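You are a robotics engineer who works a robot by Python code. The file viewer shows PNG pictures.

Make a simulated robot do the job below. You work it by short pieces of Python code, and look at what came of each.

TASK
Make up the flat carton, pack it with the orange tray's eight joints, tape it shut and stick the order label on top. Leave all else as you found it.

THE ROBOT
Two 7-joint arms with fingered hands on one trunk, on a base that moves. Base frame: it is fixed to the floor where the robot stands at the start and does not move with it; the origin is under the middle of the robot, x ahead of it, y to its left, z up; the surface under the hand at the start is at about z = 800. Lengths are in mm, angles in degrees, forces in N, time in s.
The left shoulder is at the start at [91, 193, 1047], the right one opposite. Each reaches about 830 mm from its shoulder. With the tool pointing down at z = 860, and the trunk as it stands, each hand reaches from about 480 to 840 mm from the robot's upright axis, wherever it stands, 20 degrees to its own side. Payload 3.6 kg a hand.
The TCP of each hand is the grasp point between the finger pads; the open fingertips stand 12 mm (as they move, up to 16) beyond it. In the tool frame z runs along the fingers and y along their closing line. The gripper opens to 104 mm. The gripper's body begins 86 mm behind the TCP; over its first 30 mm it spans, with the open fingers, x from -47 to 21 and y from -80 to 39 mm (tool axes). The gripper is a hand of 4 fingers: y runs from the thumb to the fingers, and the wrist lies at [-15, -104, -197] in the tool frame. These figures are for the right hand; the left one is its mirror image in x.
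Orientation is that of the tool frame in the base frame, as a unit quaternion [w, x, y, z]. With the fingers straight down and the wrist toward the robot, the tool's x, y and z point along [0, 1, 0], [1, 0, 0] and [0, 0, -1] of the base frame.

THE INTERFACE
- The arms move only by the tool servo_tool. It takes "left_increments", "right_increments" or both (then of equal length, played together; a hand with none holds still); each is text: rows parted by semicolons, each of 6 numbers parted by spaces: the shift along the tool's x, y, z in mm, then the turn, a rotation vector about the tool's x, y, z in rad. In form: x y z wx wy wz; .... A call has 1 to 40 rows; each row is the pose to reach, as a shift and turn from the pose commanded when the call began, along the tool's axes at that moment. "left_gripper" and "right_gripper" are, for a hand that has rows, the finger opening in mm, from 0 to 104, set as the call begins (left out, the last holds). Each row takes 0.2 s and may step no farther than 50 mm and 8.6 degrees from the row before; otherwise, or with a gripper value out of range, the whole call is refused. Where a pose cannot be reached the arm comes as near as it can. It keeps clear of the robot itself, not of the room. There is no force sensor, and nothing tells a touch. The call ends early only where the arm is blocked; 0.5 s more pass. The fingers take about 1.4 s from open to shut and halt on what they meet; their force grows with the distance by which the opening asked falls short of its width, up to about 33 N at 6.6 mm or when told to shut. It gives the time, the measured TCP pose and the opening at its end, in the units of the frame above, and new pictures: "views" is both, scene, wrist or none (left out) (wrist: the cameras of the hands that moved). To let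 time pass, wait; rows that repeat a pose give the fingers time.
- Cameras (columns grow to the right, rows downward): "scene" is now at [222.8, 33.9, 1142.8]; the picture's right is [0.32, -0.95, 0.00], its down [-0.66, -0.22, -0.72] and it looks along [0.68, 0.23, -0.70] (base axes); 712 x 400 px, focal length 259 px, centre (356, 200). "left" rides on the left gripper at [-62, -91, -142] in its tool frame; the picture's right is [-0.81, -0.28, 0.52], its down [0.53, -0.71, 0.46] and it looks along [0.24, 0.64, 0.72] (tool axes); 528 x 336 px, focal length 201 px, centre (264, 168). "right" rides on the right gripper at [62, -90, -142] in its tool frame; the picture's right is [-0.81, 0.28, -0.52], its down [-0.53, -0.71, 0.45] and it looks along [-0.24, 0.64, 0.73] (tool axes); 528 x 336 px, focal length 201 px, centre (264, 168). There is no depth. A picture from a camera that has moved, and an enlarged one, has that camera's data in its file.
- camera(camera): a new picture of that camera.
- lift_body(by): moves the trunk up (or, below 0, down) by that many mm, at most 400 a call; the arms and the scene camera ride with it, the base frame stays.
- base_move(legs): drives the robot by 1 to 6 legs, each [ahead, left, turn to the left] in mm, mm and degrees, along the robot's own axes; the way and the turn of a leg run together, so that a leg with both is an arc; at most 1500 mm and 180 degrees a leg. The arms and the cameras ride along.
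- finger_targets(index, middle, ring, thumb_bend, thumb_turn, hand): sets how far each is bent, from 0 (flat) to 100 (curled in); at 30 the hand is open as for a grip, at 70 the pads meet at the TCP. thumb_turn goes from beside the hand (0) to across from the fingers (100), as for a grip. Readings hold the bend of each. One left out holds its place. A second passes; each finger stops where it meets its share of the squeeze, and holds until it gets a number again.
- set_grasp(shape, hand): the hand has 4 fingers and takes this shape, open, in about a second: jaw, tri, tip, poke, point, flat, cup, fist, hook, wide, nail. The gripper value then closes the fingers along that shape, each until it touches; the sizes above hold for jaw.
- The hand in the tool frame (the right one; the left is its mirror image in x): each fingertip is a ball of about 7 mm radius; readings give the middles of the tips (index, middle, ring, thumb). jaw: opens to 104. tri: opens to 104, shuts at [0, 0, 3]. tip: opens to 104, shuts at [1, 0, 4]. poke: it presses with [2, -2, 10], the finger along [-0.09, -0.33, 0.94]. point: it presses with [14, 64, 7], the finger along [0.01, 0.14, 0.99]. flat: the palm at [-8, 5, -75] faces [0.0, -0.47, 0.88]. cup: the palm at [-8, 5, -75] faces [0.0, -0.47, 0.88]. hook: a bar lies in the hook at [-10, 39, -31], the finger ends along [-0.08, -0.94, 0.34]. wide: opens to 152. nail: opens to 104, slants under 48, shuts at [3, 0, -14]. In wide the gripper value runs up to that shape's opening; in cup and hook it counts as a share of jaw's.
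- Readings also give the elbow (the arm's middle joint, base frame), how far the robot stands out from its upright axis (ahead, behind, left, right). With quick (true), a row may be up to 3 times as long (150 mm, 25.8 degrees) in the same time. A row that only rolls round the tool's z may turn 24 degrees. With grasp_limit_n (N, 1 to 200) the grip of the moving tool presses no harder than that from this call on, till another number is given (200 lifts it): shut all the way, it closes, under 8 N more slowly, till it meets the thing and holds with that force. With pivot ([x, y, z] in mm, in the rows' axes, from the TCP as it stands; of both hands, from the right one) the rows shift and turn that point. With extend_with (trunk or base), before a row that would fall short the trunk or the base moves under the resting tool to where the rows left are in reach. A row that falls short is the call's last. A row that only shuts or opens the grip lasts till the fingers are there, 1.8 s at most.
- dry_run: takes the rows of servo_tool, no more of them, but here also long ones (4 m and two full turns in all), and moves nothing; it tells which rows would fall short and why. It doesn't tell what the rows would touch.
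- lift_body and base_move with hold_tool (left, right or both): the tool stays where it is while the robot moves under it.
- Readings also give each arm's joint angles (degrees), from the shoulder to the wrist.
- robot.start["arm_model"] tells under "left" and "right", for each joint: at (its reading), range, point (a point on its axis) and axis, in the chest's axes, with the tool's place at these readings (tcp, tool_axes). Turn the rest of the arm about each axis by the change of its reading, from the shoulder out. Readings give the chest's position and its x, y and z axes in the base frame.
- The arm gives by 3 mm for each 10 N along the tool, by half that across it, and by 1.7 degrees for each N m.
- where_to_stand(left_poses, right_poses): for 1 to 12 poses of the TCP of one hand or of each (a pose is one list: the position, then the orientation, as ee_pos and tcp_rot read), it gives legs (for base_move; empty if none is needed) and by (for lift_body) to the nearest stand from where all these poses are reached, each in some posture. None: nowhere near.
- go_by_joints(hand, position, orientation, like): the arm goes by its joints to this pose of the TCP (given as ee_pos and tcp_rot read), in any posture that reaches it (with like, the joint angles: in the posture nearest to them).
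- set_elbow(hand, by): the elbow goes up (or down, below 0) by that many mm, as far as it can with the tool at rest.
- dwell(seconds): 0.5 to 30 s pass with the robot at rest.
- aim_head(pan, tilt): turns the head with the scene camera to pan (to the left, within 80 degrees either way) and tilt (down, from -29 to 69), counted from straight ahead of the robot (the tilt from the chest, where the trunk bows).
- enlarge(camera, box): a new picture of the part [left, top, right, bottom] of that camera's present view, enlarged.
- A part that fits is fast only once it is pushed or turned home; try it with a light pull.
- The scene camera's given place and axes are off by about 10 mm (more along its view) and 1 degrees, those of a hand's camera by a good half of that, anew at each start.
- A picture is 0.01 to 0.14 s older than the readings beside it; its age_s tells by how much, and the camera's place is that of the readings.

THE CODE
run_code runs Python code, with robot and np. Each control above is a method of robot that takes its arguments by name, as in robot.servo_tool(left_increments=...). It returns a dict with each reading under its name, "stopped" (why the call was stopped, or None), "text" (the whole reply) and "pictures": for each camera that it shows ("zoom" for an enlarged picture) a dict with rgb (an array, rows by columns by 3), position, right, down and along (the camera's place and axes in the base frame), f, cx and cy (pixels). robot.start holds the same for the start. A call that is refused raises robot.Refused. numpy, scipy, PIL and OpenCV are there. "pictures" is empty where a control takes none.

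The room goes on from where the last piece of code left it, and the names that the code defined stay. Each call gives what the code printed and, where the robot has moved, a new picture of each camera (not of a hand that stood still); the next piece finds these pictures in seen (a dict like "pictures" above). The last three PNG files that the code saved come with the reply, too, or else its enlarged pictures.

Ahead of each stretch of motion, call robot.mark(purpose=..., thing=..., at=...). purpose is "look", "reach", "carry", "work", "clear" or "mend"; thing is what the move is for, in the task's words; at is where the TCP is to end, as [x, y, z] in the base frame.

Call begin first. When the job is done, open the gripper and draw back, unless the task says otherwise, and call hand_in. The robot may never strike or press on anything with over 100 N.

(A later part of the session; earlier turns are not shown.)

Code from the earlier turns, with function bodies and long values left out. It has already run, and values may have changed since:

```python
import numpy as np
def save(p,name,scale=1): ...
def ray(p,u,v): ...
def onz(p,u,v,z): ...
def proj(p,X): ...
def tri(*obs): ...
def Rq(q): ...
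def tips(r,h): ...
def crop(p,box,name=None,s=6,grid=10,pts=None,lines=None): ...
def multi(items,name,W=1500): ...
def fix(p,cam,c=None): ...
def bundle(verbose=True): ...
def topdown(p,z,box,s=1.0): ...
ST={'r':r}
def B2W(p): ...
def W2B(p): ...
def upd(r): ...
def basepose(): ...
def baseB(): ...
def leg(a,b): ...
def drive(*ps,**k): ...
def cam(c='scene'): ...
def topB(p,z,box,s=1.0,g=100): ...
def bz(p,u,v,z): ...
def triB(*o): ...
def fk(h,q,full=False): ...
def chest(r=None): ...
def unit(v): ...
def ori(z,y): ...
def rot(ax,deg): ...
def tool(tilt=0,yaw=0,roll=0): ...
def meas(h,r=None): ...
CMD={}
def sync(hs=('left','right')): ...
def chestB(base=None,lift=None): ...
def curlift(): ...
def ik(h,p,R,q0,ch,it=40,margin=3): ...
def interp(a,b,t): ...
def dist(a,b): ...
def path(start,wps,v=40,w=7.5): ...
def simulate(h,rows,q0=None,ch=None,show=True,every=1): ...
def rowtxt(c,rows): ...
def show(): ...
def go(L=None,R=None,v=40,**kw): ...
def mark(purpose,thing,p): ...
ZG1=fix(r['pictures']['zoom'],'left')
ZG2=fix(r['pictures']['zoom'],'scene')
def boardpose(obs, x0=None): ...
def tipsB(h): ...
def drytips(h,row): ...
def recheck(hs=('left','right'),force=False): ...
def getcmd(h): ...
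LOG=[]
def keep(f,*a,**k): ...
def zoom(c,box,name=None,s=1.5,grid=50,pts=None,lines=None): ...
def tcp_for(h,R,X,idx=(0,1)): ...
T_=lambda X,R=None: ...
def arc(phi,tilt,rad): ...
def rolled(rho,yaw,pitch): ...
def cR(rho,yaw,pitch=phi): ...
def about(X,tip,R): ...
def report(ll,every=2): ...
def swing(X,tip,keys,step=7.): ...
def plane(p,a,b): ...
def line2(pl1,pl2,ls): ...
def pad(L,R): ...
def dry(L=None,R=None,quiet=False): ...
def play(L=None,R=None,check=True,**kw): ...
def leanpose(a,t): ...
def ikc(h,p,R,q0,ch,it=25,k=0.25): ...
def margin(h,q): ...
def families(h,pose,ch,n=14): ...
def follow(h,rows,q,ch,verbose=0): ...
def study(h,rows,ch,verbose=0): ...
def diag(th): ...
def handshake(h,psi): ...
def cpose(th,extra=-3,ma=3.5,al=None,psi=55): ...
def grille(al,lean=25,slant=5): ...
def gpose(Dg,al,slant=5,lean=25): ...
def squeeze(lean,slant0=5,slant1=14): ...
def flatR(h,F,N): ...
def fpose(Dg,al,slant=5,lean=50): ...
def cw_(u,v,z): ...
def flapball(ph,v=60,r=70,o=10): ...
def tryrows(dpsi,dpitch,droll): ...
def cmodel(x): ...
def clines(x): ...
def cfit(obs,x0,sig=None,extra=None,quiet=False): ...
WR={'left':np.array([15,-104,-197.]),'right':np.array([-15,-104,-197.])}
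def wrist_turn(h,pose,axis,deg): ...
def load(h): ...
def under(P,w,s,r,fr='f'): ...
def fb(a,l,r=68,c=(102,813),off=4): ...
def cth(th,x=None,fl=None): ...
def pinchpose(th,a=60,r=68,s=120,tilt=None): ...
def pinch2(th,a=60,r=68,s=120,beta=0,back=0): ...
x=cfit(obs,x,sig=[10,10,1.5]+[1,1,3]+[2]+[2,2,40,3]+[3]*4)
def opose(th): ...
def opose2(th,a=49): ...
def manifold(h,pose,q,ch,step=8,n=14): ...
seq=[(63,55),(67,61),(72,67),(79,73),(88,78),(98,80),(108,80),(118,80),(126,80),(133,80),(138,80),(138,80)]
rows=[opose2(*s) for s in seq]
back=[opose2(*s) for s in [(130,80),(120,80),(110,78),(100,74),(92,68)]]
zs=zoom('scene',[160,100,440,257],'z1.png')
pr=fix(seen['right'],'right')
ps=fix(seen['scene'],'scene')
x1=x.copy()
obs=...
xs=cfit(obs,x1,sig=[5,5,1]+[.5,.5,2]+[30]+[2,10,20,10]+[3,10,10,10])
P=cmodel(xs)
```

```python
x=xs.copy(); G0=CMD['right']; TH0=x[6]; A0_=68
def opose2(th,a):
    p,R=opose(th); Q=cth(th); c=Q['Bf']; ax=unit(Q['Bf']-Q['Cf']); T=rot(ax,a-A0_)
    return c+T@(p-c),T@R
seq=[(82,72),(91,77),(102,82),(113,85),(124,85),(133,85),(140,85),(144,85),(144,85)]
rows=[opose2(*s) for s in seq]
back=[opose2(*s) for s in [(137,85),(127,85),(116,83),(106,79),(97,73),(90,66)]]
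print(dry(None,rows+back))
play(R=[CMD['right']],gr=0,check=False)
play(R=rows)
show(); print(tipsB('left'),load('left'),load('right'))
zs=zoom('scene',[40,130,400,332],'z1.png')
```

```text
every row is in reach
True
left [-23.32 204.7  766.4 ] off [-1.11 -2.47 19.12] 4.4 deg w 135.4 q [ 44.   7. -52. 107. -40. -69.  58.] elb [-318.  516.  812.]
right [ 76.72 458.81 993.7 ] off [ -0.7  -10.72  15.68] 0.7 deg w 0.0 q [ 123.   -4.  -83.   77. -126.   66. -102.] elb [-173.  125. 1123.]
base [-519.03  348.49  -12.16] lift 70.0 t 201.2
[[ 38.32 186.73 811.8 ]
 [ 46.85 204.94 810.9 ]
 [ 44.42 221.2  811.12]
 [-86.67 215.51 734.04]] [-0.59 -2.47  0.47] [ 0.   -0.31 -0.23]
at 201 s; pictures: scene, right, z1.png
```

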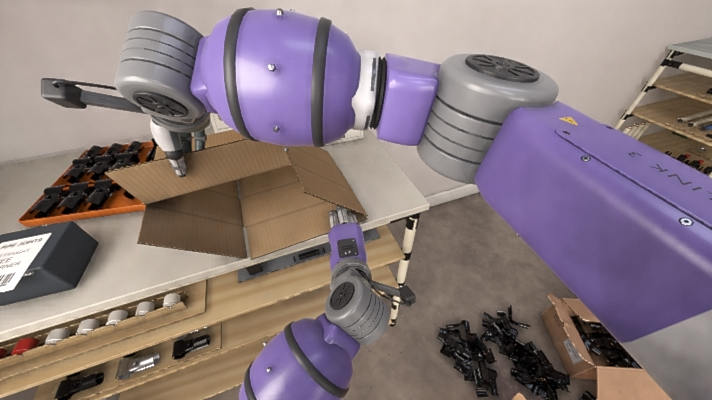

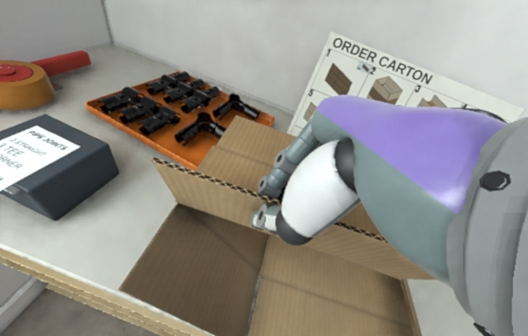

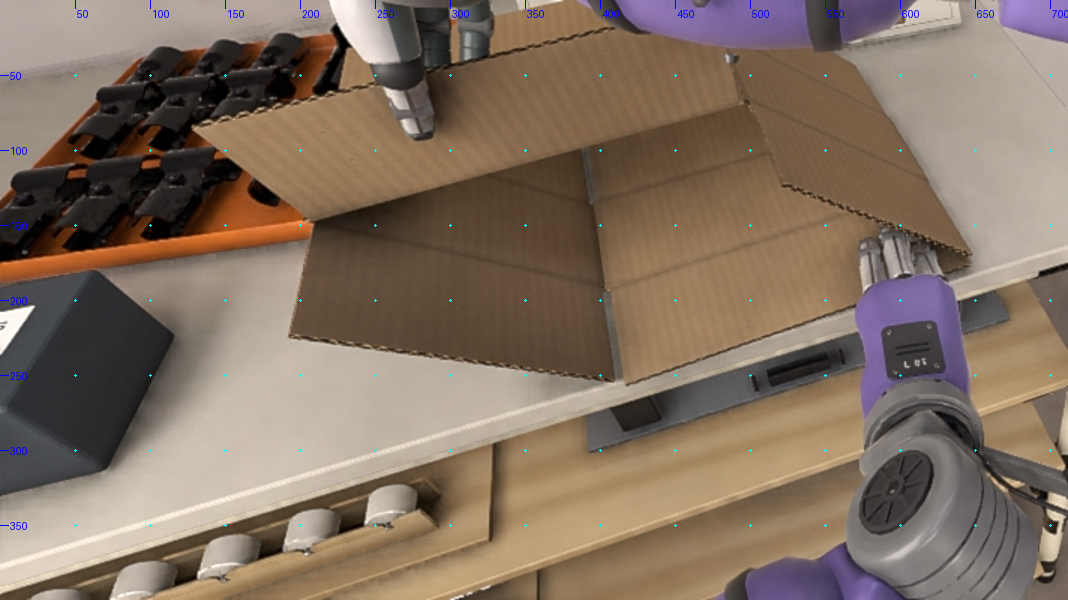

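```python
print(LOG[-1][:1500])
x1=x.copy(); x1[6]=138; x1[9]=-85
obs=[(zs,'Bf',209,147),(zs,'BAfB',193,224),(zs,'BAfA',409,254),(zs,'ADfA',417,256),(zs,'Af',405,194),(zs,'Ar',396,136),(zs,'Cf',496,68),(zs,'DCfC',521,123),(zs,'DCfD',646,169),(zs,'ADfD',646,177),(zs,'CBfB',129,84)]
xo=cfit(obs,x1,sig=[5,5,2]+[3,3,2]+[20]+[5,10,20,5]+[3]*4); P=cmodel(xo)
print({k:P[k].round(0) for k in ['Af','Bf','Cf','Df','Ar','ADfD','DCfD','DCfC','CBfB','CBfC']})
print(ST['r']['right_fingertips'],ST['r']['right_bend'])
crop(zs,(0,0,712,400),'z1.png',1.5,50,lines=clines(xo))
```

```text
time_s: 201.2
left_ee_pos: [355.9, -372.3, 766.4]
left_tcp_rot: [0.228, 0.839, 0.477, 0.128]
left_grip_width: 135.4
left_shape: fingers
left_bend: [15.0, 16.0, 18.0, 14.0, 99.0]
left_fingertips: [[-6.0, 78.1, -6.9], [13.5, 81.9, -3.7], [29.0, 77.3, -6.7], [-1.4, -71.8, -4.5]]
left_joint angles: [44.4, 6.9, -51.6, 107.1, -40.4, -69.3, 57.7]
left_elbow: [184.4, 20.2, 812.1]
right_ee_pos: [536.1, -167.1, 993.7]
right_tcp_rot: [-0.049, 0.796, 0.581, 0.165]
right_grip_width: 0.0
right_shape: jaw
right_bend: [74.0, 74.0, 73.0, 58.0, 100.0]
right_fingertips: [[4.7, -8.2, -0.5], [-10.6, -5.4, 0.1], [-27.4, -3.7, -2.3], [-2.2, -19.6, 1.5]]
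right_joint angles: [122.6, -3.6, -82.6, 77.1, -126.5, 66.1, -101.7]
right_elbow: [187.7, -396.8, 1123.2]
right joints allow a turn about the tool's z of: [40.0, -40.0]
trunk travel left (down, up): [-345.0, 191.0]
robot x, y, heading: [-61.8, -69.1, -31.9]
stands out: [606.0, 277.0, 274.0, 260.0]
chest position: [-18.3, -102.1, 1125.5]
chest axes: [[0.724, -0.45, -0.5228], [0.5293, 0.8485, 0.0027], [0.4423, -0.2787, 0.8525]]
head pan, tilt: [-8.0, 44.0]
pos [ 85.35 415.32 802.01] rot [-1.98  0.31  2.15] theta 134.2 front [ -2.  -1. -75.   1.] rear [ 1.  0. -2. -3.] res mm 3.4
{'Af': array([ 85., 415., 802.]), 'Bf': array([ 81., 545., 927.]), 'Cf': array([ 91., 285., 936.]), 'Df': array([ 95., 156., 811.]), 'Ar': array([186., 419., 801.]), 'ADfD': array([  5., 156., 807.]), 'DCfD': array([  5., 154., 815.]), 'DCfC': array([  1., 279., 935.]), 'CBfB': array([  59.,  544., 1014.]), 'CBfC': array([  68.,  291., 1023.])}
[[4.7, -8.2, -0.5], [-10.6, -5.4, 0.1], [-27.4, -3.7, -2.3], [-2.2, -19.6, 1.5]] [74.0, 74.0, 73.0, 58.0, 100.0]
at 201 s; pictures: z1.png
```

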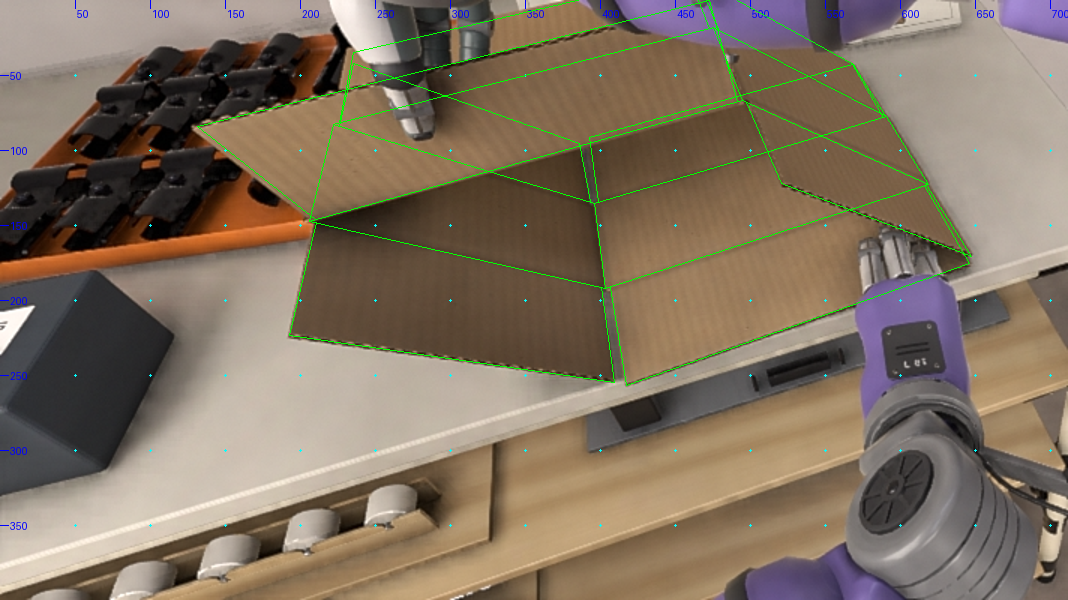

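```python
back=[opose2(*s) for s in [(137,85),(127,85),(116,83),(105,78),(95,71),(86,63),(80,56)]]
play(R=back)
play(R=[CMD['right']],gr=50,check=False)
show()
zs=zoom('scene',[160,100,440,257],'z1.png',lines=clines(xs))
for n,p in (('g1.png',ZG1),('g2.png',ZG2)):
    print(W2B(p['position']),p['rgb'].shape,p['f']); crop(p,(0,0,p['rgb'].shape[1],p['rgb'].shape[0]),n,2,50)
```

```text
left [-22.89 207.94 762.7 ] off [-0.69  0.77 15.42] 4.1 deg w 134.3 q [ 45.   7. -52. 108. -40. -70.  57.] elb [-313.  517.  813.]
right [  52.45  290.33 1038.2 ] off [-0.07  0.72 -0.3 ] 0.3 deg w 49.9 q [ 120.   33.  -85.  118. -158.   59.  -89.] elb [-247.  -61. 1103.]
base [-518.97  348.61  -12.14] lift 70.0 t 205.8
[  -1.36  603.54 1224.63] (336, 528, 3) 642.1
[-157.65  354.79 1242.33] (400, 712, 3) 797.8
at 206 s; pictures: scene, right, z1.png, g1.png, g2.png
```

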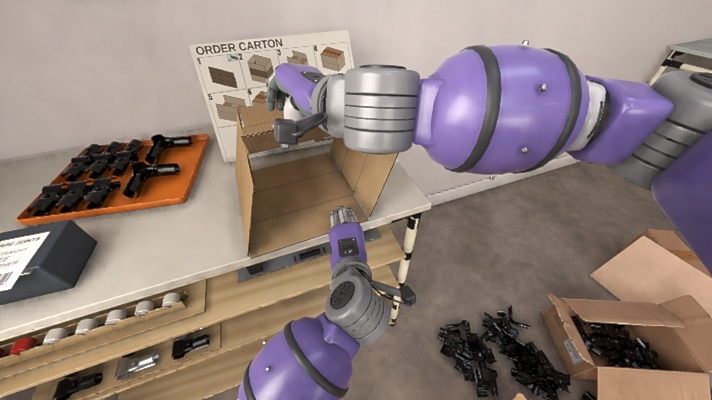

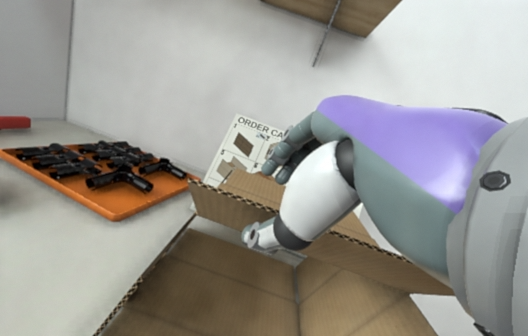

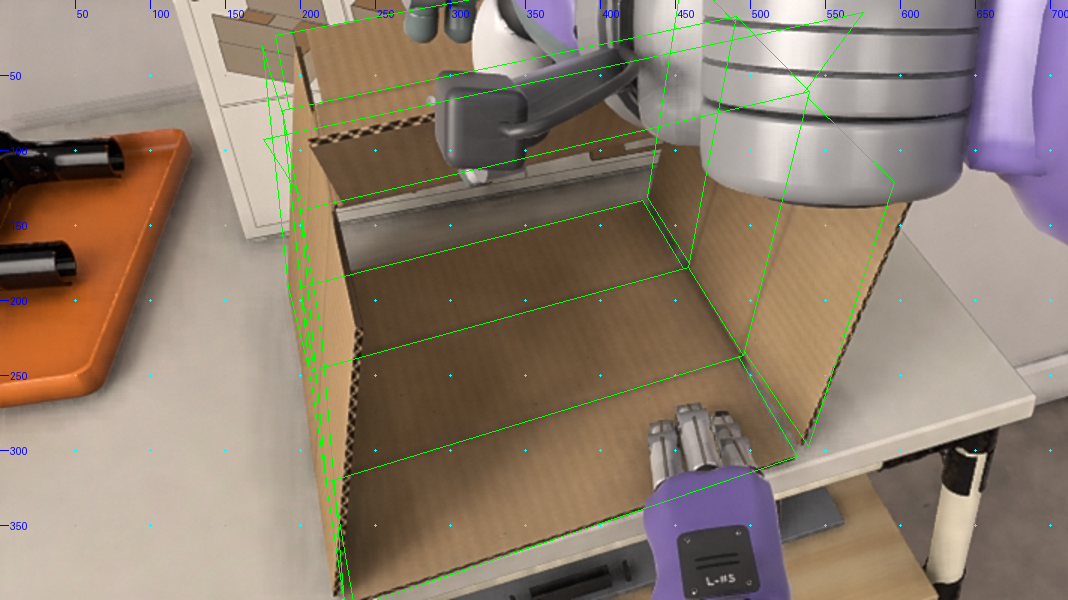

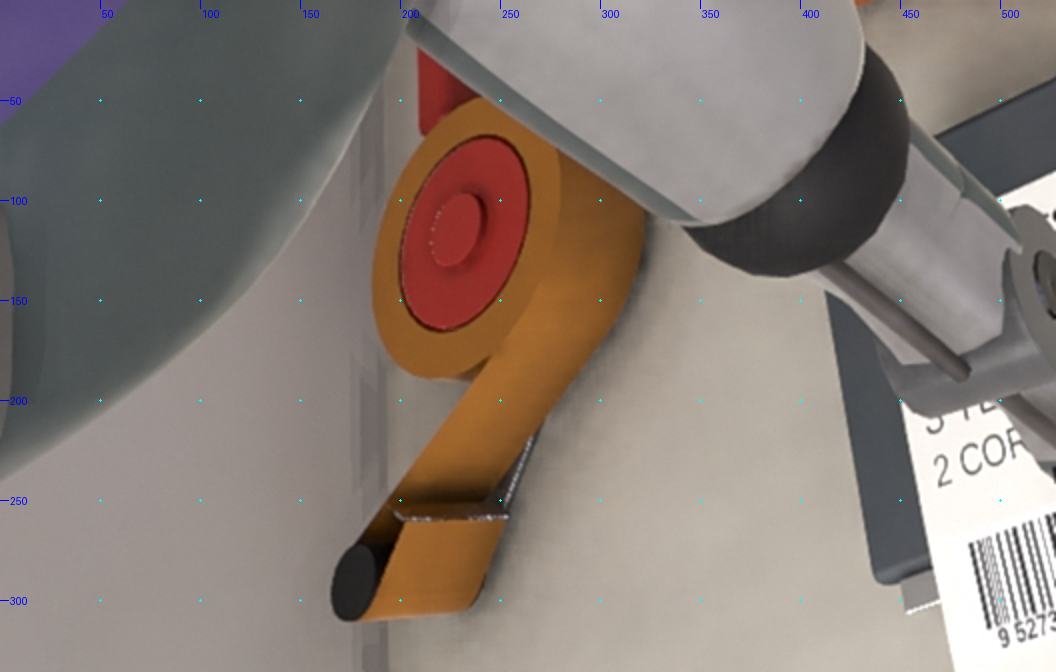

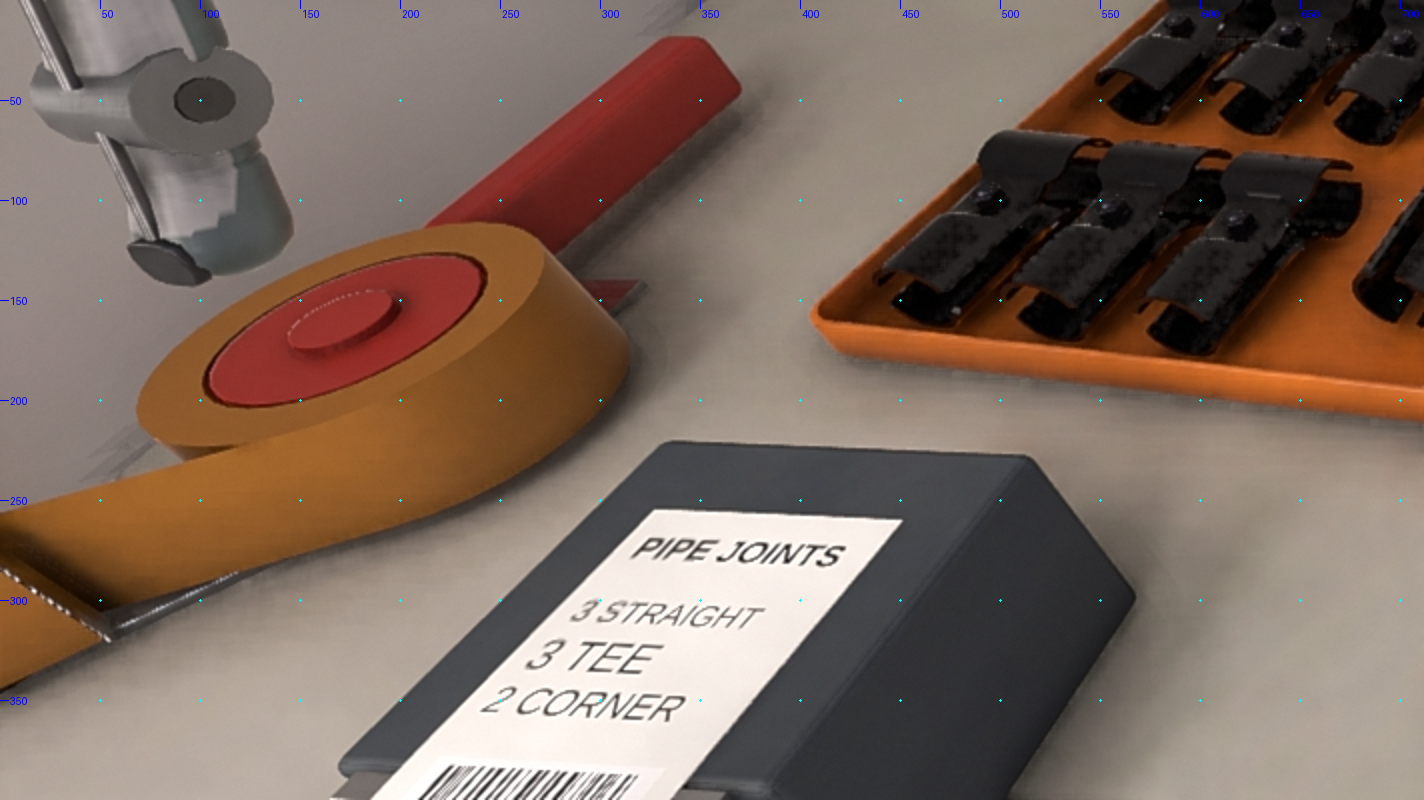

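```python
x1=xs.copy(); x1[6]=71
obs=[(zs,'Bf',225,137),(zs,'Df',493,237),(zs,'DCfD',536,295),(zs,'ADfD',530,305),(zs,'BAfB',240,219),(zs,'CBfB',207,96),(zs,'ADrD',428,134),(zs,'BAfA',227,396),(zs,'BArB',199,31)]
x=cfit(obs,x1,sig=[5,5,1]+[.5,.5,2]+[30]+[2,10,20,10]+[3,10,10,10]); P=cmodel(x)
print({k:P[k].round(0) for k in ['Af','Bf','Cf','Df','CBfB','CBfC','BAfB','DCfC']})
TM={'right':np.array([-11,76,1.]),'left':np.array([11,76,1.])}   # middle fingertip at bend 20
def sidepose(h,X,gam,toe=15,yaw=0):
    "flat hand on an end wall; gam: 0 fingers ahead, 90 fingers down"
    s=1 if h=='right' else -1; t=np.radians(toe)
    R=flatR(h,[np.cos(t),s*np.sin(t),0],[-np.sin(t),s*np.cos(t),0])
    return about(X,TM[h],rot([0,0,1],yaw)@rot([0,1,0],gam)@R)
ch2=chestB([-430,350,0],70)
for h,l0,l1 in (('right',120,165),('left',395,440)):
    rows=[sidepose(h,[141-11*g/90,l0+(l1-l0)*g/90,np.interp(g,[0,30,60,90],[888,975,985,942])],g) for g in range(0,91,10)]
    study(h,rows,ch2)
```

```text
pos [ 87.71 414.23 803.12] rot [-0.03  0.37  2.35] theta 71.0 front [ -3.  -1. -47.  -0.] rear [ 1. -0. -2. -1.] res mm 1.6
{'Af': array([ 88., 414., 803.]), 'Bf': array([ 91., 356., 973.]), 'Cf': array([102.,  96., 973.]), 'Df': array([ 98., 154., 803.]), 'CBfB': array([  30.,  350., 1039.]), 'CBfC': array([  41.,   97., 1040.]), 'BAfB': array([  1., 353., 971.]), 'DCfC': array([ 12.,  91., 970.])}
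right start [ 60.  78. -68. 107.  53.  32. 101.] end [131.  54. -99.  79. 133. -76. 110.] maxerr 18 3 margin (np.float64(2.390462845147937), 7)
right start [  23.   22.   18.  107.  -78.   52. -160.] end [ 96.  45. -39.  79. -78.  99. -58.] maxerr 0 0 margin (np.float64(12.226164779498788), 7)
right start [  68.   78.  -77.  107. -124.  -33.  -81.] end [ 141.   37. -144.   59. -161.  -77.   67.] maxerr 51 29 margin (np.float64(1.5030103677615045), 5)
right start [ 20.  32.  11. 107. 112. -41.  16.] end [ 98.  47. -43.  79. 104. -97. 121.] maxerr 0 0 margin (np.float64(18.113586791618374), 6)
left start [  25.   16.  -10.  118. -113.   30. -138.] end [ 90.  29. -28.  85. -93. 104. -46.] maxerr 0 0 margin (np.float64(11.147624352578816), 6)
left start [ 68.  56. -77. 118. 114.  27.  30.] end [ 136.   45. -106.   85.  136.  -64.  118.] maxerr 7 6 margin (np.float64(3.0), 3)
left start [ 33.  36. -29. 118.  38. -10.  86.] end [  92.   32.  -32.   85.   91. -100.  134.] maxerr 0 0 margin (np.float64(12.164418126519962), 4)
at 206 s; pictures: none, as the robot has not moved
```

```python
BT=np.array([-440,350,0.]); b0=baseB()
def before(pose,b1=BT,b0=None):
    b0=baseB() if b0 is None else b0
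    T=rot([0,0,1],b0[2]-b1[2]); return np.r_[b0[:2],0]+T@(pose[0]-np.r_[b1[:2],0]),T@pose[1]
Rt_=before(sidepose('right',[100,35,900],0)); Lt_=before(sidepose('left',[60,520,895],0,toe=20))
pR,RR=CMD['right']; pL,RL=CMD['left']
r1=(pR-55*RR[:,2]+[0,0,5],RR)
mid=interp(r1,Rt_,0.5); mid=(np.array([-45,110,1075.]),mid[1])
Rrows=path(CMD['right'],[(r1[0],r1[1],25),mid,Rt_],v=40)
l1=(pL+[0,0,20],RL,12); l2=(pL+[-10,0,55],RL,25); l3=(pL+[-85,60,95],interp(CMD['left'],Lt_,0.2)[1]); l4=(np.array([-105,300,875.]),interp(CMD['left'],Lt_,0.7)[1])
Lrows=path(CMD['left'],[l1,l2,l3,l4,Lt_],v=40)
print(len(Rrows),len(Lrows),Rt_[0],Lt_[0])
o=simulate('right',Rrows,every=3); o=simulate('left',Lrows,every=2)
for p,R in Lrows: print((p+R@TM['left']).round(0),(p+R@[-6,76,-3]).round(0))
print(dry(Lrows,Rrows))
```

```text
14 18 [-126.48  -41.42  911.  ] [-70.14 415.98 906.  ]
0 [  43.  283. 1054.] err 0 0 q [ 121.   36.  -84.  121. -156.   59.  -90.] elb [-255.  -67. 1114.] wr [-145.  199. 1142.]
3 [  10.  239. 1084.] err 0 0 q [ 122.   48.  -79.  128. -148.   55.  -88.] elb [-304. -111. 1120.] wr [-176.  144. 1166.]
6 [ -31.  142. 1077.] err 0 0 q [ 112.   73.  -75.  131. -140.   28.  -80.] elb [-431. -164. 1101.] wr [-212.   22. 1133.]
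9 [ -72.   60. 1020.] err 0 0 q [  89.   89.  -70.  125. -121.   -4.  -91.] elb [-518. -168. 1103.] wr [-250.  -74. 1046.]
12 [-113.  -16.  938.] err 0 0 q [  78.   90.  -82.  109. -134.  -36.  -71.] elb [-529. -166. 1097.] wr [-291. -151.  934.]
13 [-126.  -41.  911.] err 0 0 q [  75.   88.  -85.  101. -134.  -45.  -66.] elb [-523. -166. 1086.] wr [-305. -175.  896.]
0 [-22. 207. 757.] err 0 0 q [ 46.   7. -51. 107. -35. -72.  55.] elb [-310.  514.  815.] wr [-196.  259.  889.]
2 [-27. 207. 785.] err 0 0 q [ 47.   6. -51. 112. -33. -76.  51.] elb [-306.  509.  816.] wr [-201.  259.  916.]
4 [-57. 227. 816.] err 0 0 q [ 43.   9. -49. 124. -29. -80.  50.] elb [-322.  531.  811.] wr [-225.  295.  948.]
6 [-107.  267.  842.] err 1 0 q [ 34.  18. -44. 141. -21. -79.  55.] elb [-356.  588.  811.] wr [-262.  365.  969.]
8 [-107.  277.  852.] err 13 0 q [ 32.  25. -37. 141.  -7. -67.  64.] elb [-357.  630.  824.] wr [-239.  402.  958.]
10 [-106.  286.  861.] err 10 1 q [ 27.  32. -29. 141.   6. -53.  71.] elb [-368.  671.  841.] wr [-225.  443.  948.]
12 [-105.  295.  870.] err 0 0 q [ 23.  37. -22. 141.  17. -41.  76.] elb [-382.  698.  856.] wr [-220.  474.  941.]
14 [-96. 329. 883.] err 0 0 q [ 18.  48. -16. 136.  32. -21.  80.] elb [-382.  747.  898.] wr [-200.  524.  922.]
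16 [-79. 387. 898.] err 0 0 q [ 17.  69. -21. 127.  49.  10.  87.] elb [-348.  803.  991.] wr [-173.  590.  902.]
17 [-70. 416. 906.] err 0 0 q [ 22.  77. -30. 121.  47.  25.  97.] elb [-331.  812. 1025.] wr [-160.  620.  891.]
[ 47. 204. 790.] [ 42. 188. 793.]
[ 47. 204. 800.] [ 42. 188. 803.]
[ 42. 204. 817.] [ 37. 188. 821.]
[ 37. 204. 835.] [ 32. 188. 838.]
[ 13. 226. 846.] [  8. 210. 851.]
[-10. 247. 856.] [-16. 232. 863.]
[-34. 269. 867.] [-40. 255. 876.]
[-33. 275. 868.] [-38. 261. 879.]
[-32. 280. 870.] [-37. 268. 882.]
[-31. 285. 871.] [-36. 275. 884.]
[-30. 290. 872.] [-34. 281. 887.]
[-29. 294. 873.] [-33. 287. 889.]
[-29. 298. 875.] [-32. 293. 891.]
[-28. 302. 876.] [-31. 298. 893.]
[-20. 329. 880.] [-21. 327. 898.]
[-11. 356. 885.] [-12. 356. 902.]
[ -3. 383. 890.] [ -3. 385. 907.]
[  6. 410. 895.] [  6. 414. 912.]
every row is in reach
True
at 206 s; pictures: scene
```

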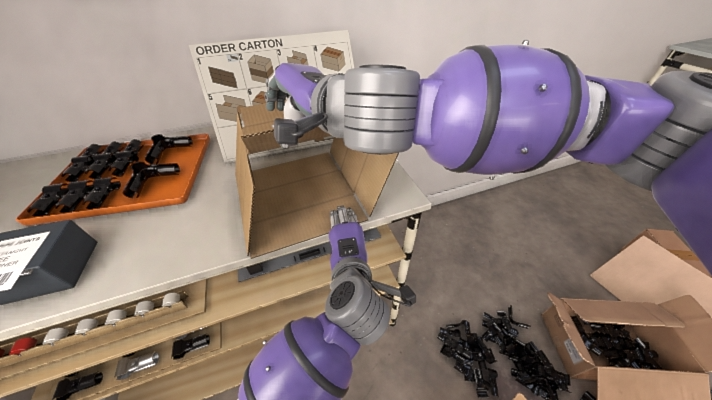

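```python
def sp(h,X,toe): return sidepose(h,X,0,toe=toe,yaw=-12)
Lt_=sp('left',[5,450,895],28)
Ra=sp('left',[0,0,0],50)[1]
l3=about([-30,262,868],TM['left'],interp(CMD['left'],(pL,Ra),0.45)[1]); l4=sp('left',[-35,345,890],50); l5=sp('left',[-30,405,893],42)
Lrows=path(CMD['left'],[l1,l2,l3,l4,l5,Lt_],v=40)
o=simulate('left',Lrows,every=3)
print([tuple((p+R@TM['left']).round(0)) for p,R in Lrows][-8:])
def after(pose): 
    b0=baseB(); T=rot([0,0,1],BT[2]-b0[2]); return np.r_[BT[:2],0]+T@(pose[0]-np.r_[b0[:2],0]),T@pose[1]
p,R=after(Lt_); print('left tip after base move',p+R@TM['left'],'wrist',p+R@WR['left'])
Rt_=before(sidepose('right',[100,35,900],0,toe=10))
ch=chestB()
qT,e,ea,pts=ikc('right',Rt_[0],Rt_[1],[23,22,18,107,-78,52,-160],ch); print(qT.round(0),e,ea,pts[3])
qT2,e,ea,pts=ikc('right',Rt_[0],Rt_[1],[20,32,11,107,112,-41,16],ch); print(qT2.round(0),e,ea,pts[3])
Rrows=path(CMD['right'],[(r1[0],r1[1],25),mid],v=40); qS=simulate('right',Rrows,show=False)[-1][0]
for t in np.linspace(0,1,6):
    Pp,Rt,pp,ax=fk('right',qS+(qT-qS)*t,True); print((ch[0]+ch[1]@Pp).round(0),(ch[0]+ch[1]@pp[5]).round(0))
```

```text
0 [-22. 207. 757.] err 0 0 q [ 46.   7. -51. 107. -35. -72.  55.] elb [-310.  514.  815.] wr [-196.  259.  889.]
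3 [-32. 207. 802.] err 0 0 q [ 47.   5. -51. 114. -33. -79.  49.] elb [-304.  505.  817.] wr [-206.  259.  934.]
6 [-69. 242. 832.] err 0 0 q [ 41.  15. -38. 132.  -4. -76.  48.] elb [-320.  569.  816.] wr [-201.  356.  972.]
9 [-105.  276.  863.] err 0 0 q [ 34.  27. -22. 139.  30. -66.  50.] elb [-339.  641.  832.] wr [-188.  446.  983.]
12 [-102.  318.  877.] err 0 0 q [ 30.  39. -10. 130.  71. -50.  38.] elb [-345.  706.  868.] wr [-140.  523.  958.]
15 [-99. 360. 891.] err 0 0 q [ 28.  40.  -3. 116. 109. -55.  16.] elb [-351.  714.  872.] wr [-97. 582. 918.]
18 [-98. 414. 902.] err 0 0 q [ 24.  39.   5. 107. 125. -64.   9.] elb [-369.  713.  869.] wr [-90. 637. 887.]
21 [-69. 467. 906.] err 0 0 q [ 13.  37.  17. 111. 124. -53.  10.] elb [-417.  722.  874.] wr [-131.  681.  891.]
[(np.float64(-31.0), np.float64(315.0), np.float64(878.0)), (np.float64(-32.0), np.float64(325.0), np.float64(882.0)), (np.float64(-33.0), np.float64(335.0), np.float64(886.0)), (np.float64(-35.0), np.float64(345.0), np.float64(890.0)), (np.float64(-32.0), np.float64(375.0), np.float64(892.0)), (np.float64(-30.0), np.float64(405.0), np.float64(893.0)), (np.float64(-12.0), np.float64(427.0), np.float64(894.0)), (np.float64(5.0), np.float64(450.0), np.float64(895.0))]
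left tip after base move [ 50.92 559.34 895.  ] wrist [-129.94  756.55  891.  ]
[  23.   22.   33.  106.  -77.   60. -158.] 0.17417910116584076 0.026454614748724636 [-534.16   21.48  829.07]
[ 18.  29.  28. 106. 112. -51.  18.] 0.18283225788145147 0.035608289289581374 [-559.54   -8.39  849.68]
[ -45.  110. 1075.] [-225.  -16. 1120.]
[ -18.  141. 1075.] [-189.    6. 1123.]
[  -5.  148. 1070.] [-169.    1. 1111.]
[  -8.  115. 1047.] [-169.  -38. 1071.]
[-39.  47. 992.] [-208.  -99.  995.]
[-124.  -35.  911.] [-313. -153.  896.]
at 206 s; pictures: none, as the robot has not moved
```

```python
l5=sp('left',[-26,398,893],42)
Lrows=path(CMD['left'],[l1,l2,l3,sp('left',[-35,345,890],46),l5],v=40)
mid=(np.array([-95,30,1050.]),interp(r1,Rt_,0.55)[1])
Rrows=path(CMD['right'],[(r1[0],r1[1],25),(np.array([-30,160,1085.]),interp(r1,Rt_,0.25)[1]),mid],v=40); qS=simulate('right',Rrows,show=False)[-1][0]
for t in np.linspace(0,1,6):
    Pp,Rt,pp,ax=fk('right',qS+(qT-qS)*t,True); print((ch[0]+ch[1]@Pp).round(0),(ch[0]+ch[1]@(Pp+Rt@[0,60,4])).round(0))
mark('clear','carton sleeve',mid[0])
play(L=Lrows,R=Rrows)
show()
qS=np.array(ST['r']['right_joint angles'],float)
for t in np.linspace(0,1,6):
    Pp,Rt,pp,ax=fk('right',qS+(qT-qS)*t,True); print((ch[0]+ch[1]@Pp).round(0),(ch[0]+ch[1]@(Pp+Rt@[0,60,4])).round(0))
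zs=zoom('scene',[160,100,440,257],'z1.png',lines=clines(x))
```

```text
[ -95.   30. 1050.] [ -41.   11. 1069.]
[ -45.   53. 1049.] [   9.   34. 1068.]
[ -19.   58. 1041.] [  35.   36. 1057.]
[ -19.   39. 1018.] [  36.   16. 1027.]
[-52.   3. 973.] [  3. -21. 976.]
[-124.  -35.  911.] [-70. -62. 911.]
left [-94.15 431.84 904.7 ] off [-0.21 -0.25  0.7 ] 0.4 deg w 128.3 q [ 20.  39.  10. 108. 126. -63.   9.] elb [-385.  719.  873.]
right [ -93.46   28.74 1053.1 ] off [ 1.54 -1.26  3.1 ] 0.3 deg w 49.9 q [  24.   59.   22.  129.  -93.   38. -136.] elb [-534. -123.  957.]
base [-518.97  348.61  -12.14] lift 70.0 t 211.9
[ -95.   30. 1054.] [ -41.   11. 1073.]
[ -94.    3. 1031.] [ -40.  -20. 1047.]
[ -97.  -18. 1005.] [ -44.  -43. 1016.]
[-103.  -31.  975.] [-50. -58. 981.]
[-112.  -37.  943.] [-59. -64. 946.]
[-124.  -35.  911.] [-70. -62. 911.]
at 212 s; pictures: scene, right, left, z1.png
```

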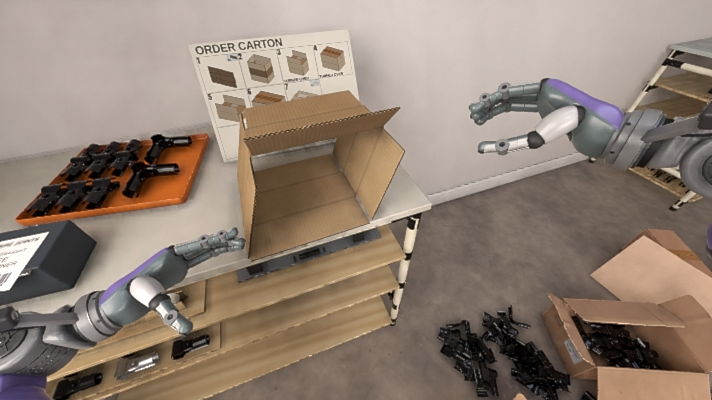

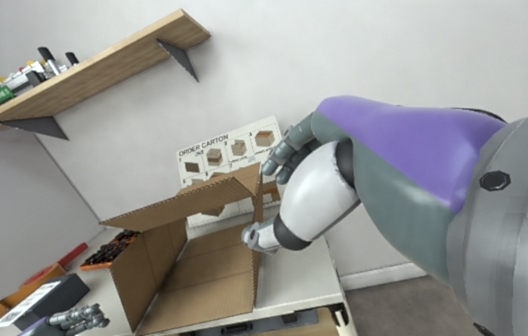

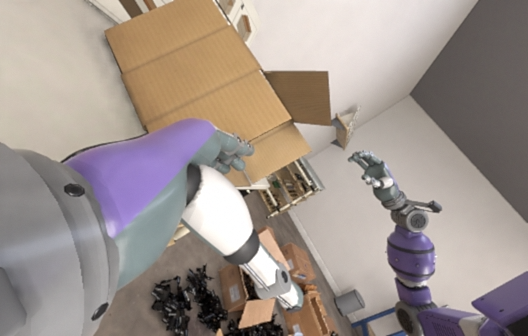

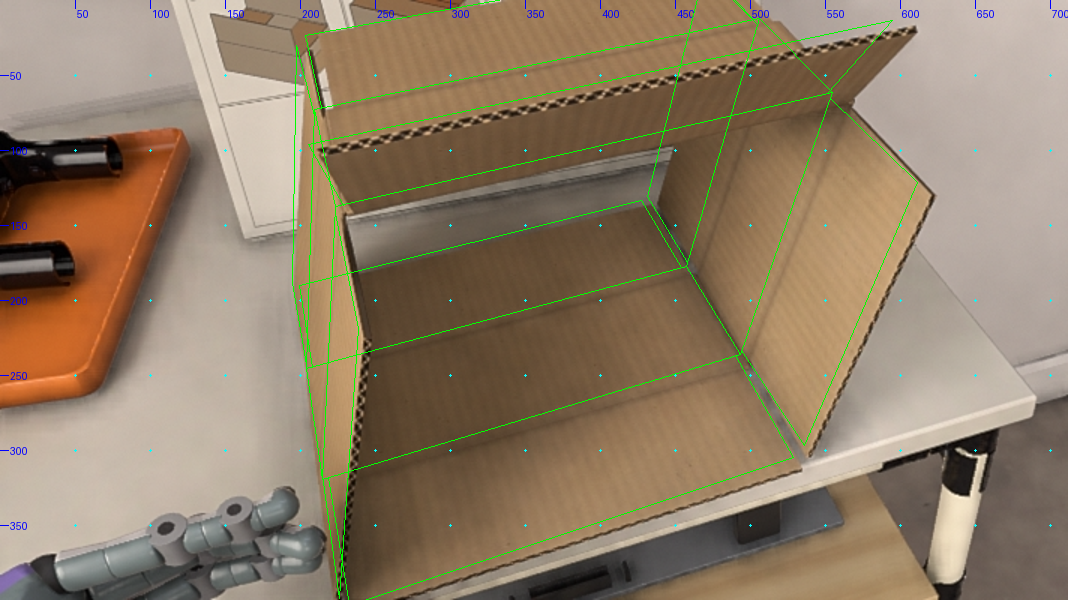

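```python
mark('reach','carton sleeve: both end walls',sidepose('right',[140,110,888],0)[0])
upd(robot.finger_targets(index=20,middle=20,ring=20,thumb_bend=20,thumb_turn=0,hand='left'))
upd(robot.finger_targets(index=20,middle=20,ring=20,thumb_bend=20,thumb_turn=0,hand='right'))
go(R=[Rt_],v=45)
keep(drive,BT)
show(); print(ST['r']['left_fingertips'],ST['r']['right_fingertips']); print(tipsB('left'),tipsB('right'))
ps=cam('scene'); crop(ps,[150,50,560,330],'z1.png',s=3,grid=20,lines=clines(x))
```

```text
legs [[78.5, 9.8, 12.14]] -> base [-445.83  349.76   -0.11]
  cmd of right changed by [-1.48  0.13  1.69] 0.1 deg
left [-43.39 521.11 905.6 ] off [-0.21 -0.87  0.75] 0.1 deg w 153.5 q [ 19.  39.  10. 108. 126. -62.   9.] elb [-387.  743.  873.]
right [ 26.65  57.64 909.5 ] off [ 1.48 -0.13 -1.69] 0.1 deg w 154.1 q [  15.   32.   26.  107.  -65.   48. -163.] elb [-415.  -21.  858.]
base [-445.83  349.76   -0.11] lift 70.0 t 217.4
[[-8.5, 73.6, -4.2], [11.5, 75.9, 0.4], [29.0, 73.2, -4.4], [-109.0, -35.7, -84.4]] [[6.3, 73.0, -4.3], [-11.1, 75.8, 0.4], [-28.7, 74.3, -6.1], [108.0, -35.7, -83.3]]
[[  29.11  507.7   914.03]
 [  30.22  502.6   894.04]
 [  28.71  507.84  876.53]
 [ -57.77  612.03 1014.25]] [[  94.6    30.54  915.53]
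 [  98.67   34.12  898.11]
 [  95.13   28.42  880.53]
 [ -33.05  -10.16 1017.74]]
at 217 s; pictures: scene, right, left, z1.png
```

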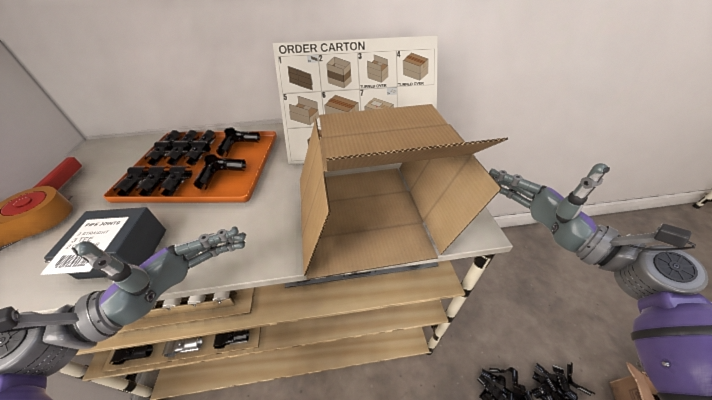

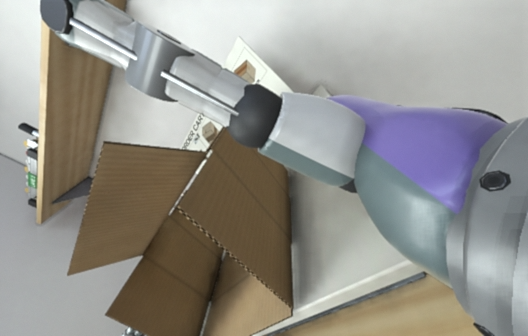

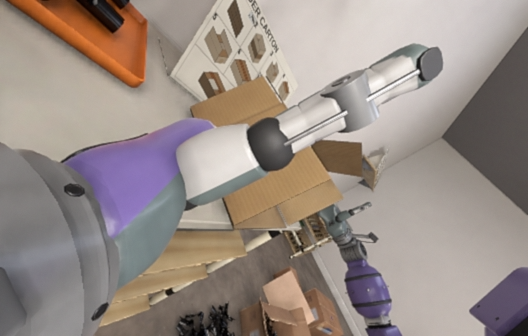

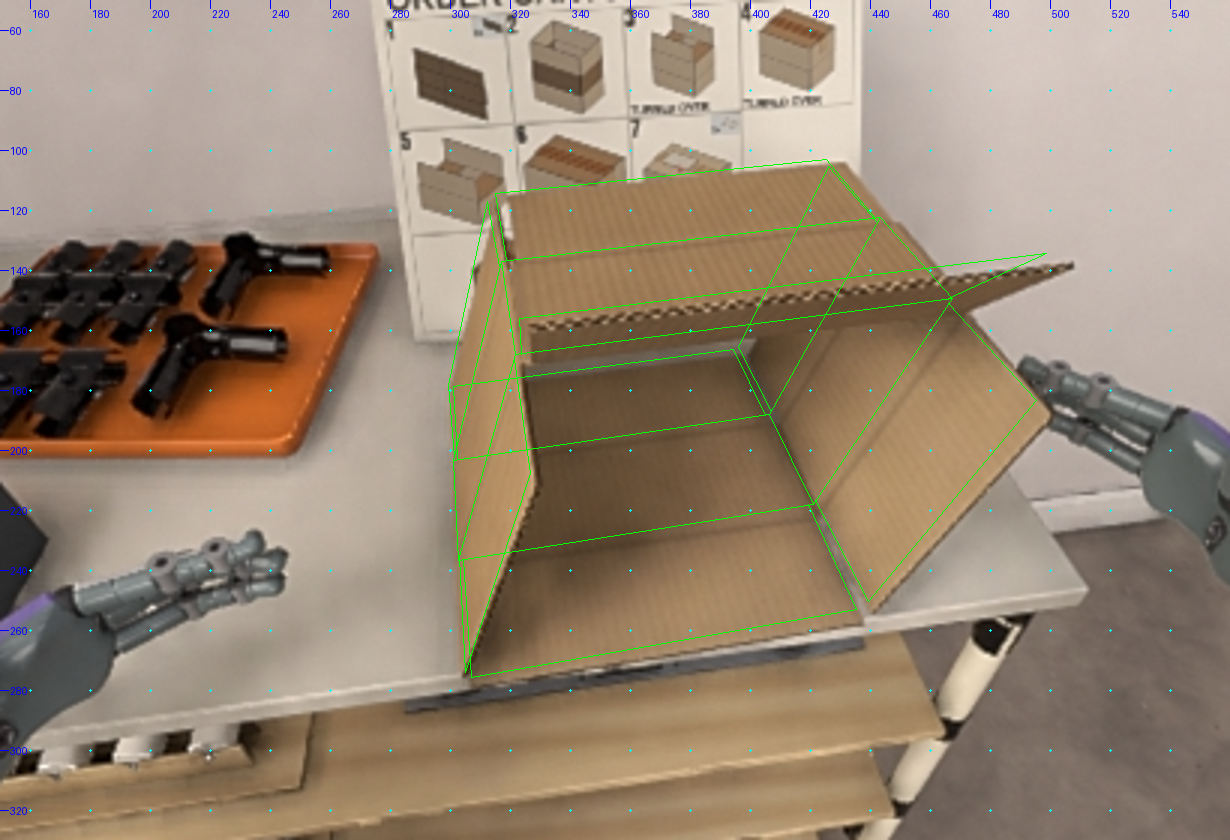

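```python
pr=fix(seen['right'],'right'); pl=fix(seen['left'],'left')
def c3(u,v): return 150+u/3,50+v/3
obs=[(ps,'Bf')+c3(524,364),(ps,'BAfB')+c3(538,484),(ps,'BAfA')+c3(466,674),(ps,'DCfC')+c3(1051,414),(ps,'DCfD')+c3(873,611),(ps,'ADfD')+c3(860,623),(ps,'Df')+c3(815,512),(ps,'CBfB')+c3(531,328),(ps,'CBfC')+c3(1073,265),(ps,'CBrC')+c3(843,163),(ps,'CBrB')+c3(505,199),
 (pr,'DCfC',178,207),(pr,'DCfD',291,315),(pr,'CBfC',104,142),(pr,'CBfB',68,274),(pr,'BAfB',106,314),(pr,'Cf',213,152),(pl,'BAfA',237,229),(pl,'BAfB',341,198),(pl,'CBrB',269,80) ]
x=cfit(obs[:-1],x,sig=[10,10,1]+[.5,.5,3]+[30]+[2,10,20,10]+[3,10,10,10]); P=cmodel(x)
cen=lambda w,P: (P[w[0]+'f']+P[w[0]+'r']+P[w[1]+'f']+P[w[1]+'r'])/4
cR,cL=cen('DC',P),cen('BA',P); print(cR,cL,'yaw',x[5])
```

```text
pos [ 78.53 415.69 804.01] rot [0.18 0.09 1.9 ] theta 68.7 front [ -2.  -1. -48.   3.] rear [ 1. -0. -3. -1.] res mm 26.6
[138.83 124.55 886.86] [130.22 384.41 887.68] yaw 1.8989230504033972
at 217 s; pictures: none, as the robot has not moved
```

```python
def resid(obs,x):
    P=cmodel(x)
    return [(k,((proj(p,B2W(P[k]))-[u,v])*np.linalg.norm(B2W(P[k])-p['position'])/p['f']).round(0).tolist()) for p,k,u,v in obs]
print(resid(obs,x))
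x=cfit(obs[:-3],x,sig=[10,10,1]+[.5,.5,3]+[30]+[2,10,20,10]+[3,10,10,10]); P=cmodel(x)
print(resid(obs,x))
cR,cL=cen('DC',P),cen('BA',P); print(cR,cL,'yaw',x[5])
crop(pl,(150,50,420,260),'z1.png',4,20,lines=clines(x)); crop(pr,(50,100,350,336),'z2.png',3,20,lines=clines(x))
```

```text
[('Bf', [2.0, 2.0]), ('BAfB', [8.0, 4.0]), ('BAfA', [3.0, 8.0]), ('DCfC', [3.0, 3.0]), ('DCfD', [-1.0, 4.0]), ('ADfD', [-0.0, 1.0]), ('Df', [1.0, 3.0]), ('CBfB', [1.0, 1.0]), ('CBfC', [-2.0, 1.0]), ('CBrC', [-1.0, 1.0]), ('CBrB', [1.0, -1.0]), ('DCfC', [-2.0, -0.0]), ('DCfD', [-2.0, -5.0]), ('CBfC', [3.0, -2.0]), ('CBfB', [-4.0, -0.0]), ('BAfB', [-6.0, 6.0]), ('Cf', [-6.0, -3.0]), ('BAfA', [-5.0, 1.0]), ('BAfB', [-18.0, -27.0]), ('CBrB', [-11.0, -11.0])]
pos [ 83.36 415.56 803.52] rot [0.07 0.17 1.1 ] theta 69.1 front [ -2.  -2. -47.   2.] rear [ 1. -0. -3. -1.] res mm 7.1
[('Bf', [1.0, -0.0]), ('BAfB', [3.0, 1.0]), ('BAfA', [0.0, 3.0]), ('DCfC', [2.0, 3.0]), ('DCfD', [-1.0, 3.0]), ('ADfD', [-2.0, -0.0]), ('Df', [1.0, 2.0]), ('CBfB', [-1.0, 0.0]), ('CBfC', [-4.0, 3.0]), ('CBrC', [1.0, 2.0]), ('CBrB', [2.0, -2.0]), ('DCfC', [-2.0, -0.0]), ('DCfD', [-1.0, -7.0]), ('CBfC', [3.0, 0.0]), ('CBfB', [1.0, -2.0]), ('BAfB', [-4.0, 1.0]), ('Cf', [-6.0, -2.0]), ('BAfA', [-8.0, -4.0]), ('BAfB', [-21.0, -31.0]), ('CBrB', [-13.0, -12.0])]
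[139.7  124.31 887.04] [134.71 384.26 887.38] yaw 1.100292785514914
at 217 s; pictures: z1.png, z2.png
```

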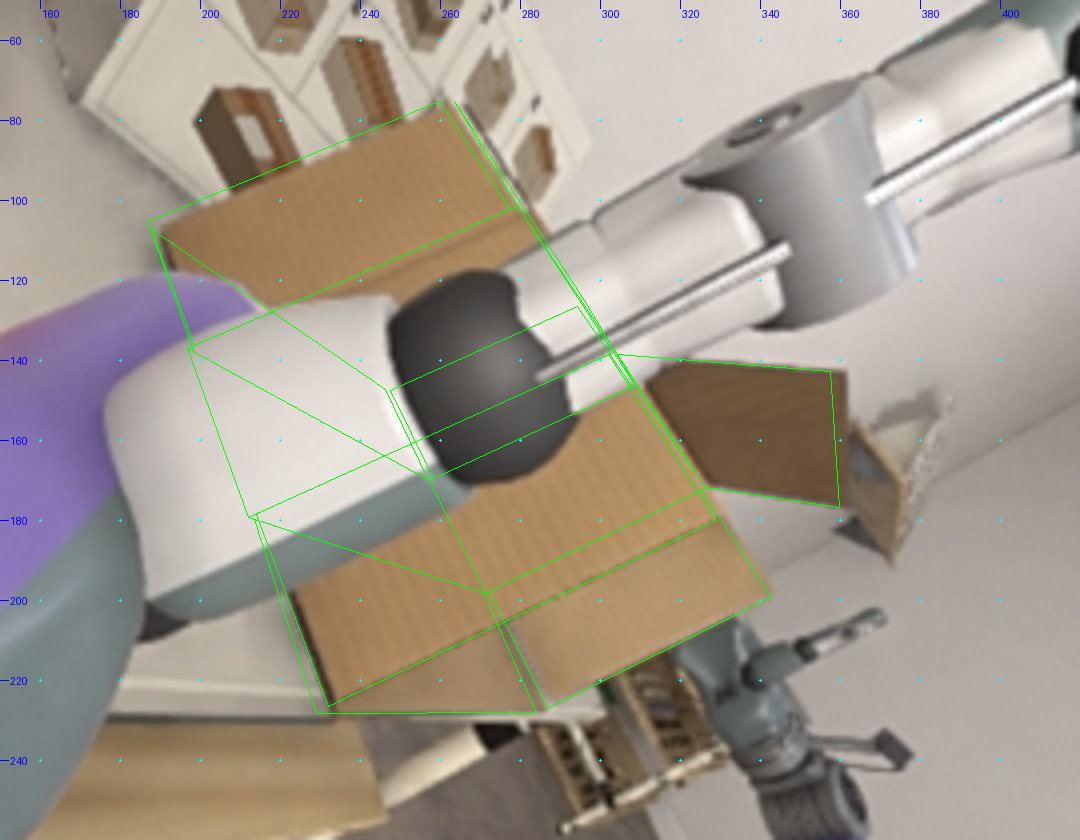

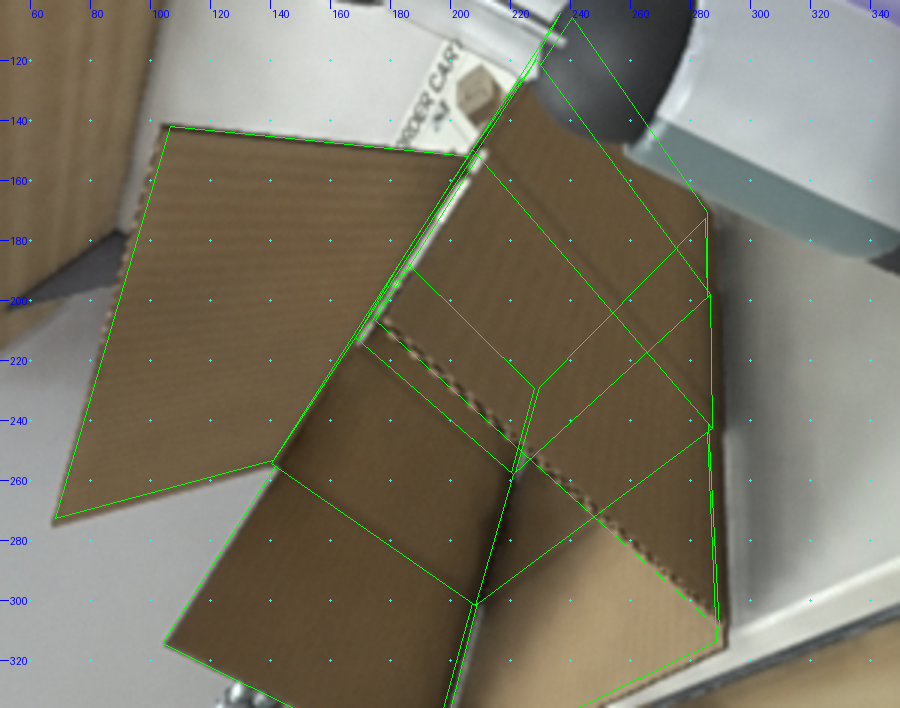

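```python
print('hub',triB((ZG1,228,114),(ZG2,171,160)))
print('blade bottom',triB((ZG1,253.5,259),(ZG2,54,320)))
for z in (856,860):
    print(z,'roller',bz(ZG1,177,291,z),'roller front',bz(ZG1,173,310,z),'roller back',bz(ZG1,183,272,z),'blade top',bz(ZG1,199,258,z),'hub',bz(ZG1,232,116,z))
print('handle end',[bz(ZG2,u,v,z).round(0) for u,v,z in ((329,19,845),(350,19,845),(371,44,813))])
print('handle start',[bz(ZG2,u,v,z).round(0) for u,v,z in ((213,112,845),(279,125,813))], bz(ZG1,210,66,845), 'plate corner',bz(ZG2,323,141,803))
z5=zoom('scene',[0,140,150,290],'z1.png',s=2)
```

```text
hub (array([236.4, 999.9, 857.5]), [2.2, 2.2])
blade bottom (array([ 146.4, 1041.8,  800.6]), [2.2, 2.2])
856 roller [ 134.79 1059.25  856.  ] roller front [ 124.35 1063.32  856.  ] roller back [ 144.77 1052.96  856.  ] blade top [ 147.97 1036.16  856.  ] hub [235.58 996.05 856.  ]
860 roller [ 133.31 1054.3   860.  ] roller front [ 122.99 1058.33  860.  ] roller back [ 143.18 1048.08  860.  ] blade top [ 146.35 1031.46  860.  ] hub [233.01 991.79 860.  ]
handle end [array([ 421., 1035.,  845.]), array([ 420., 1016.,  845.]), array([ 426., 1021.,  813.])]
handle start [array([ 299., 1035.,  845.]), array([ 318., 1021.,  813.])] [ 299.19 1031.17  845.  ] plate corner [309.04 985.15 803.  ]
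at 217 s; pictures: z1.png
```

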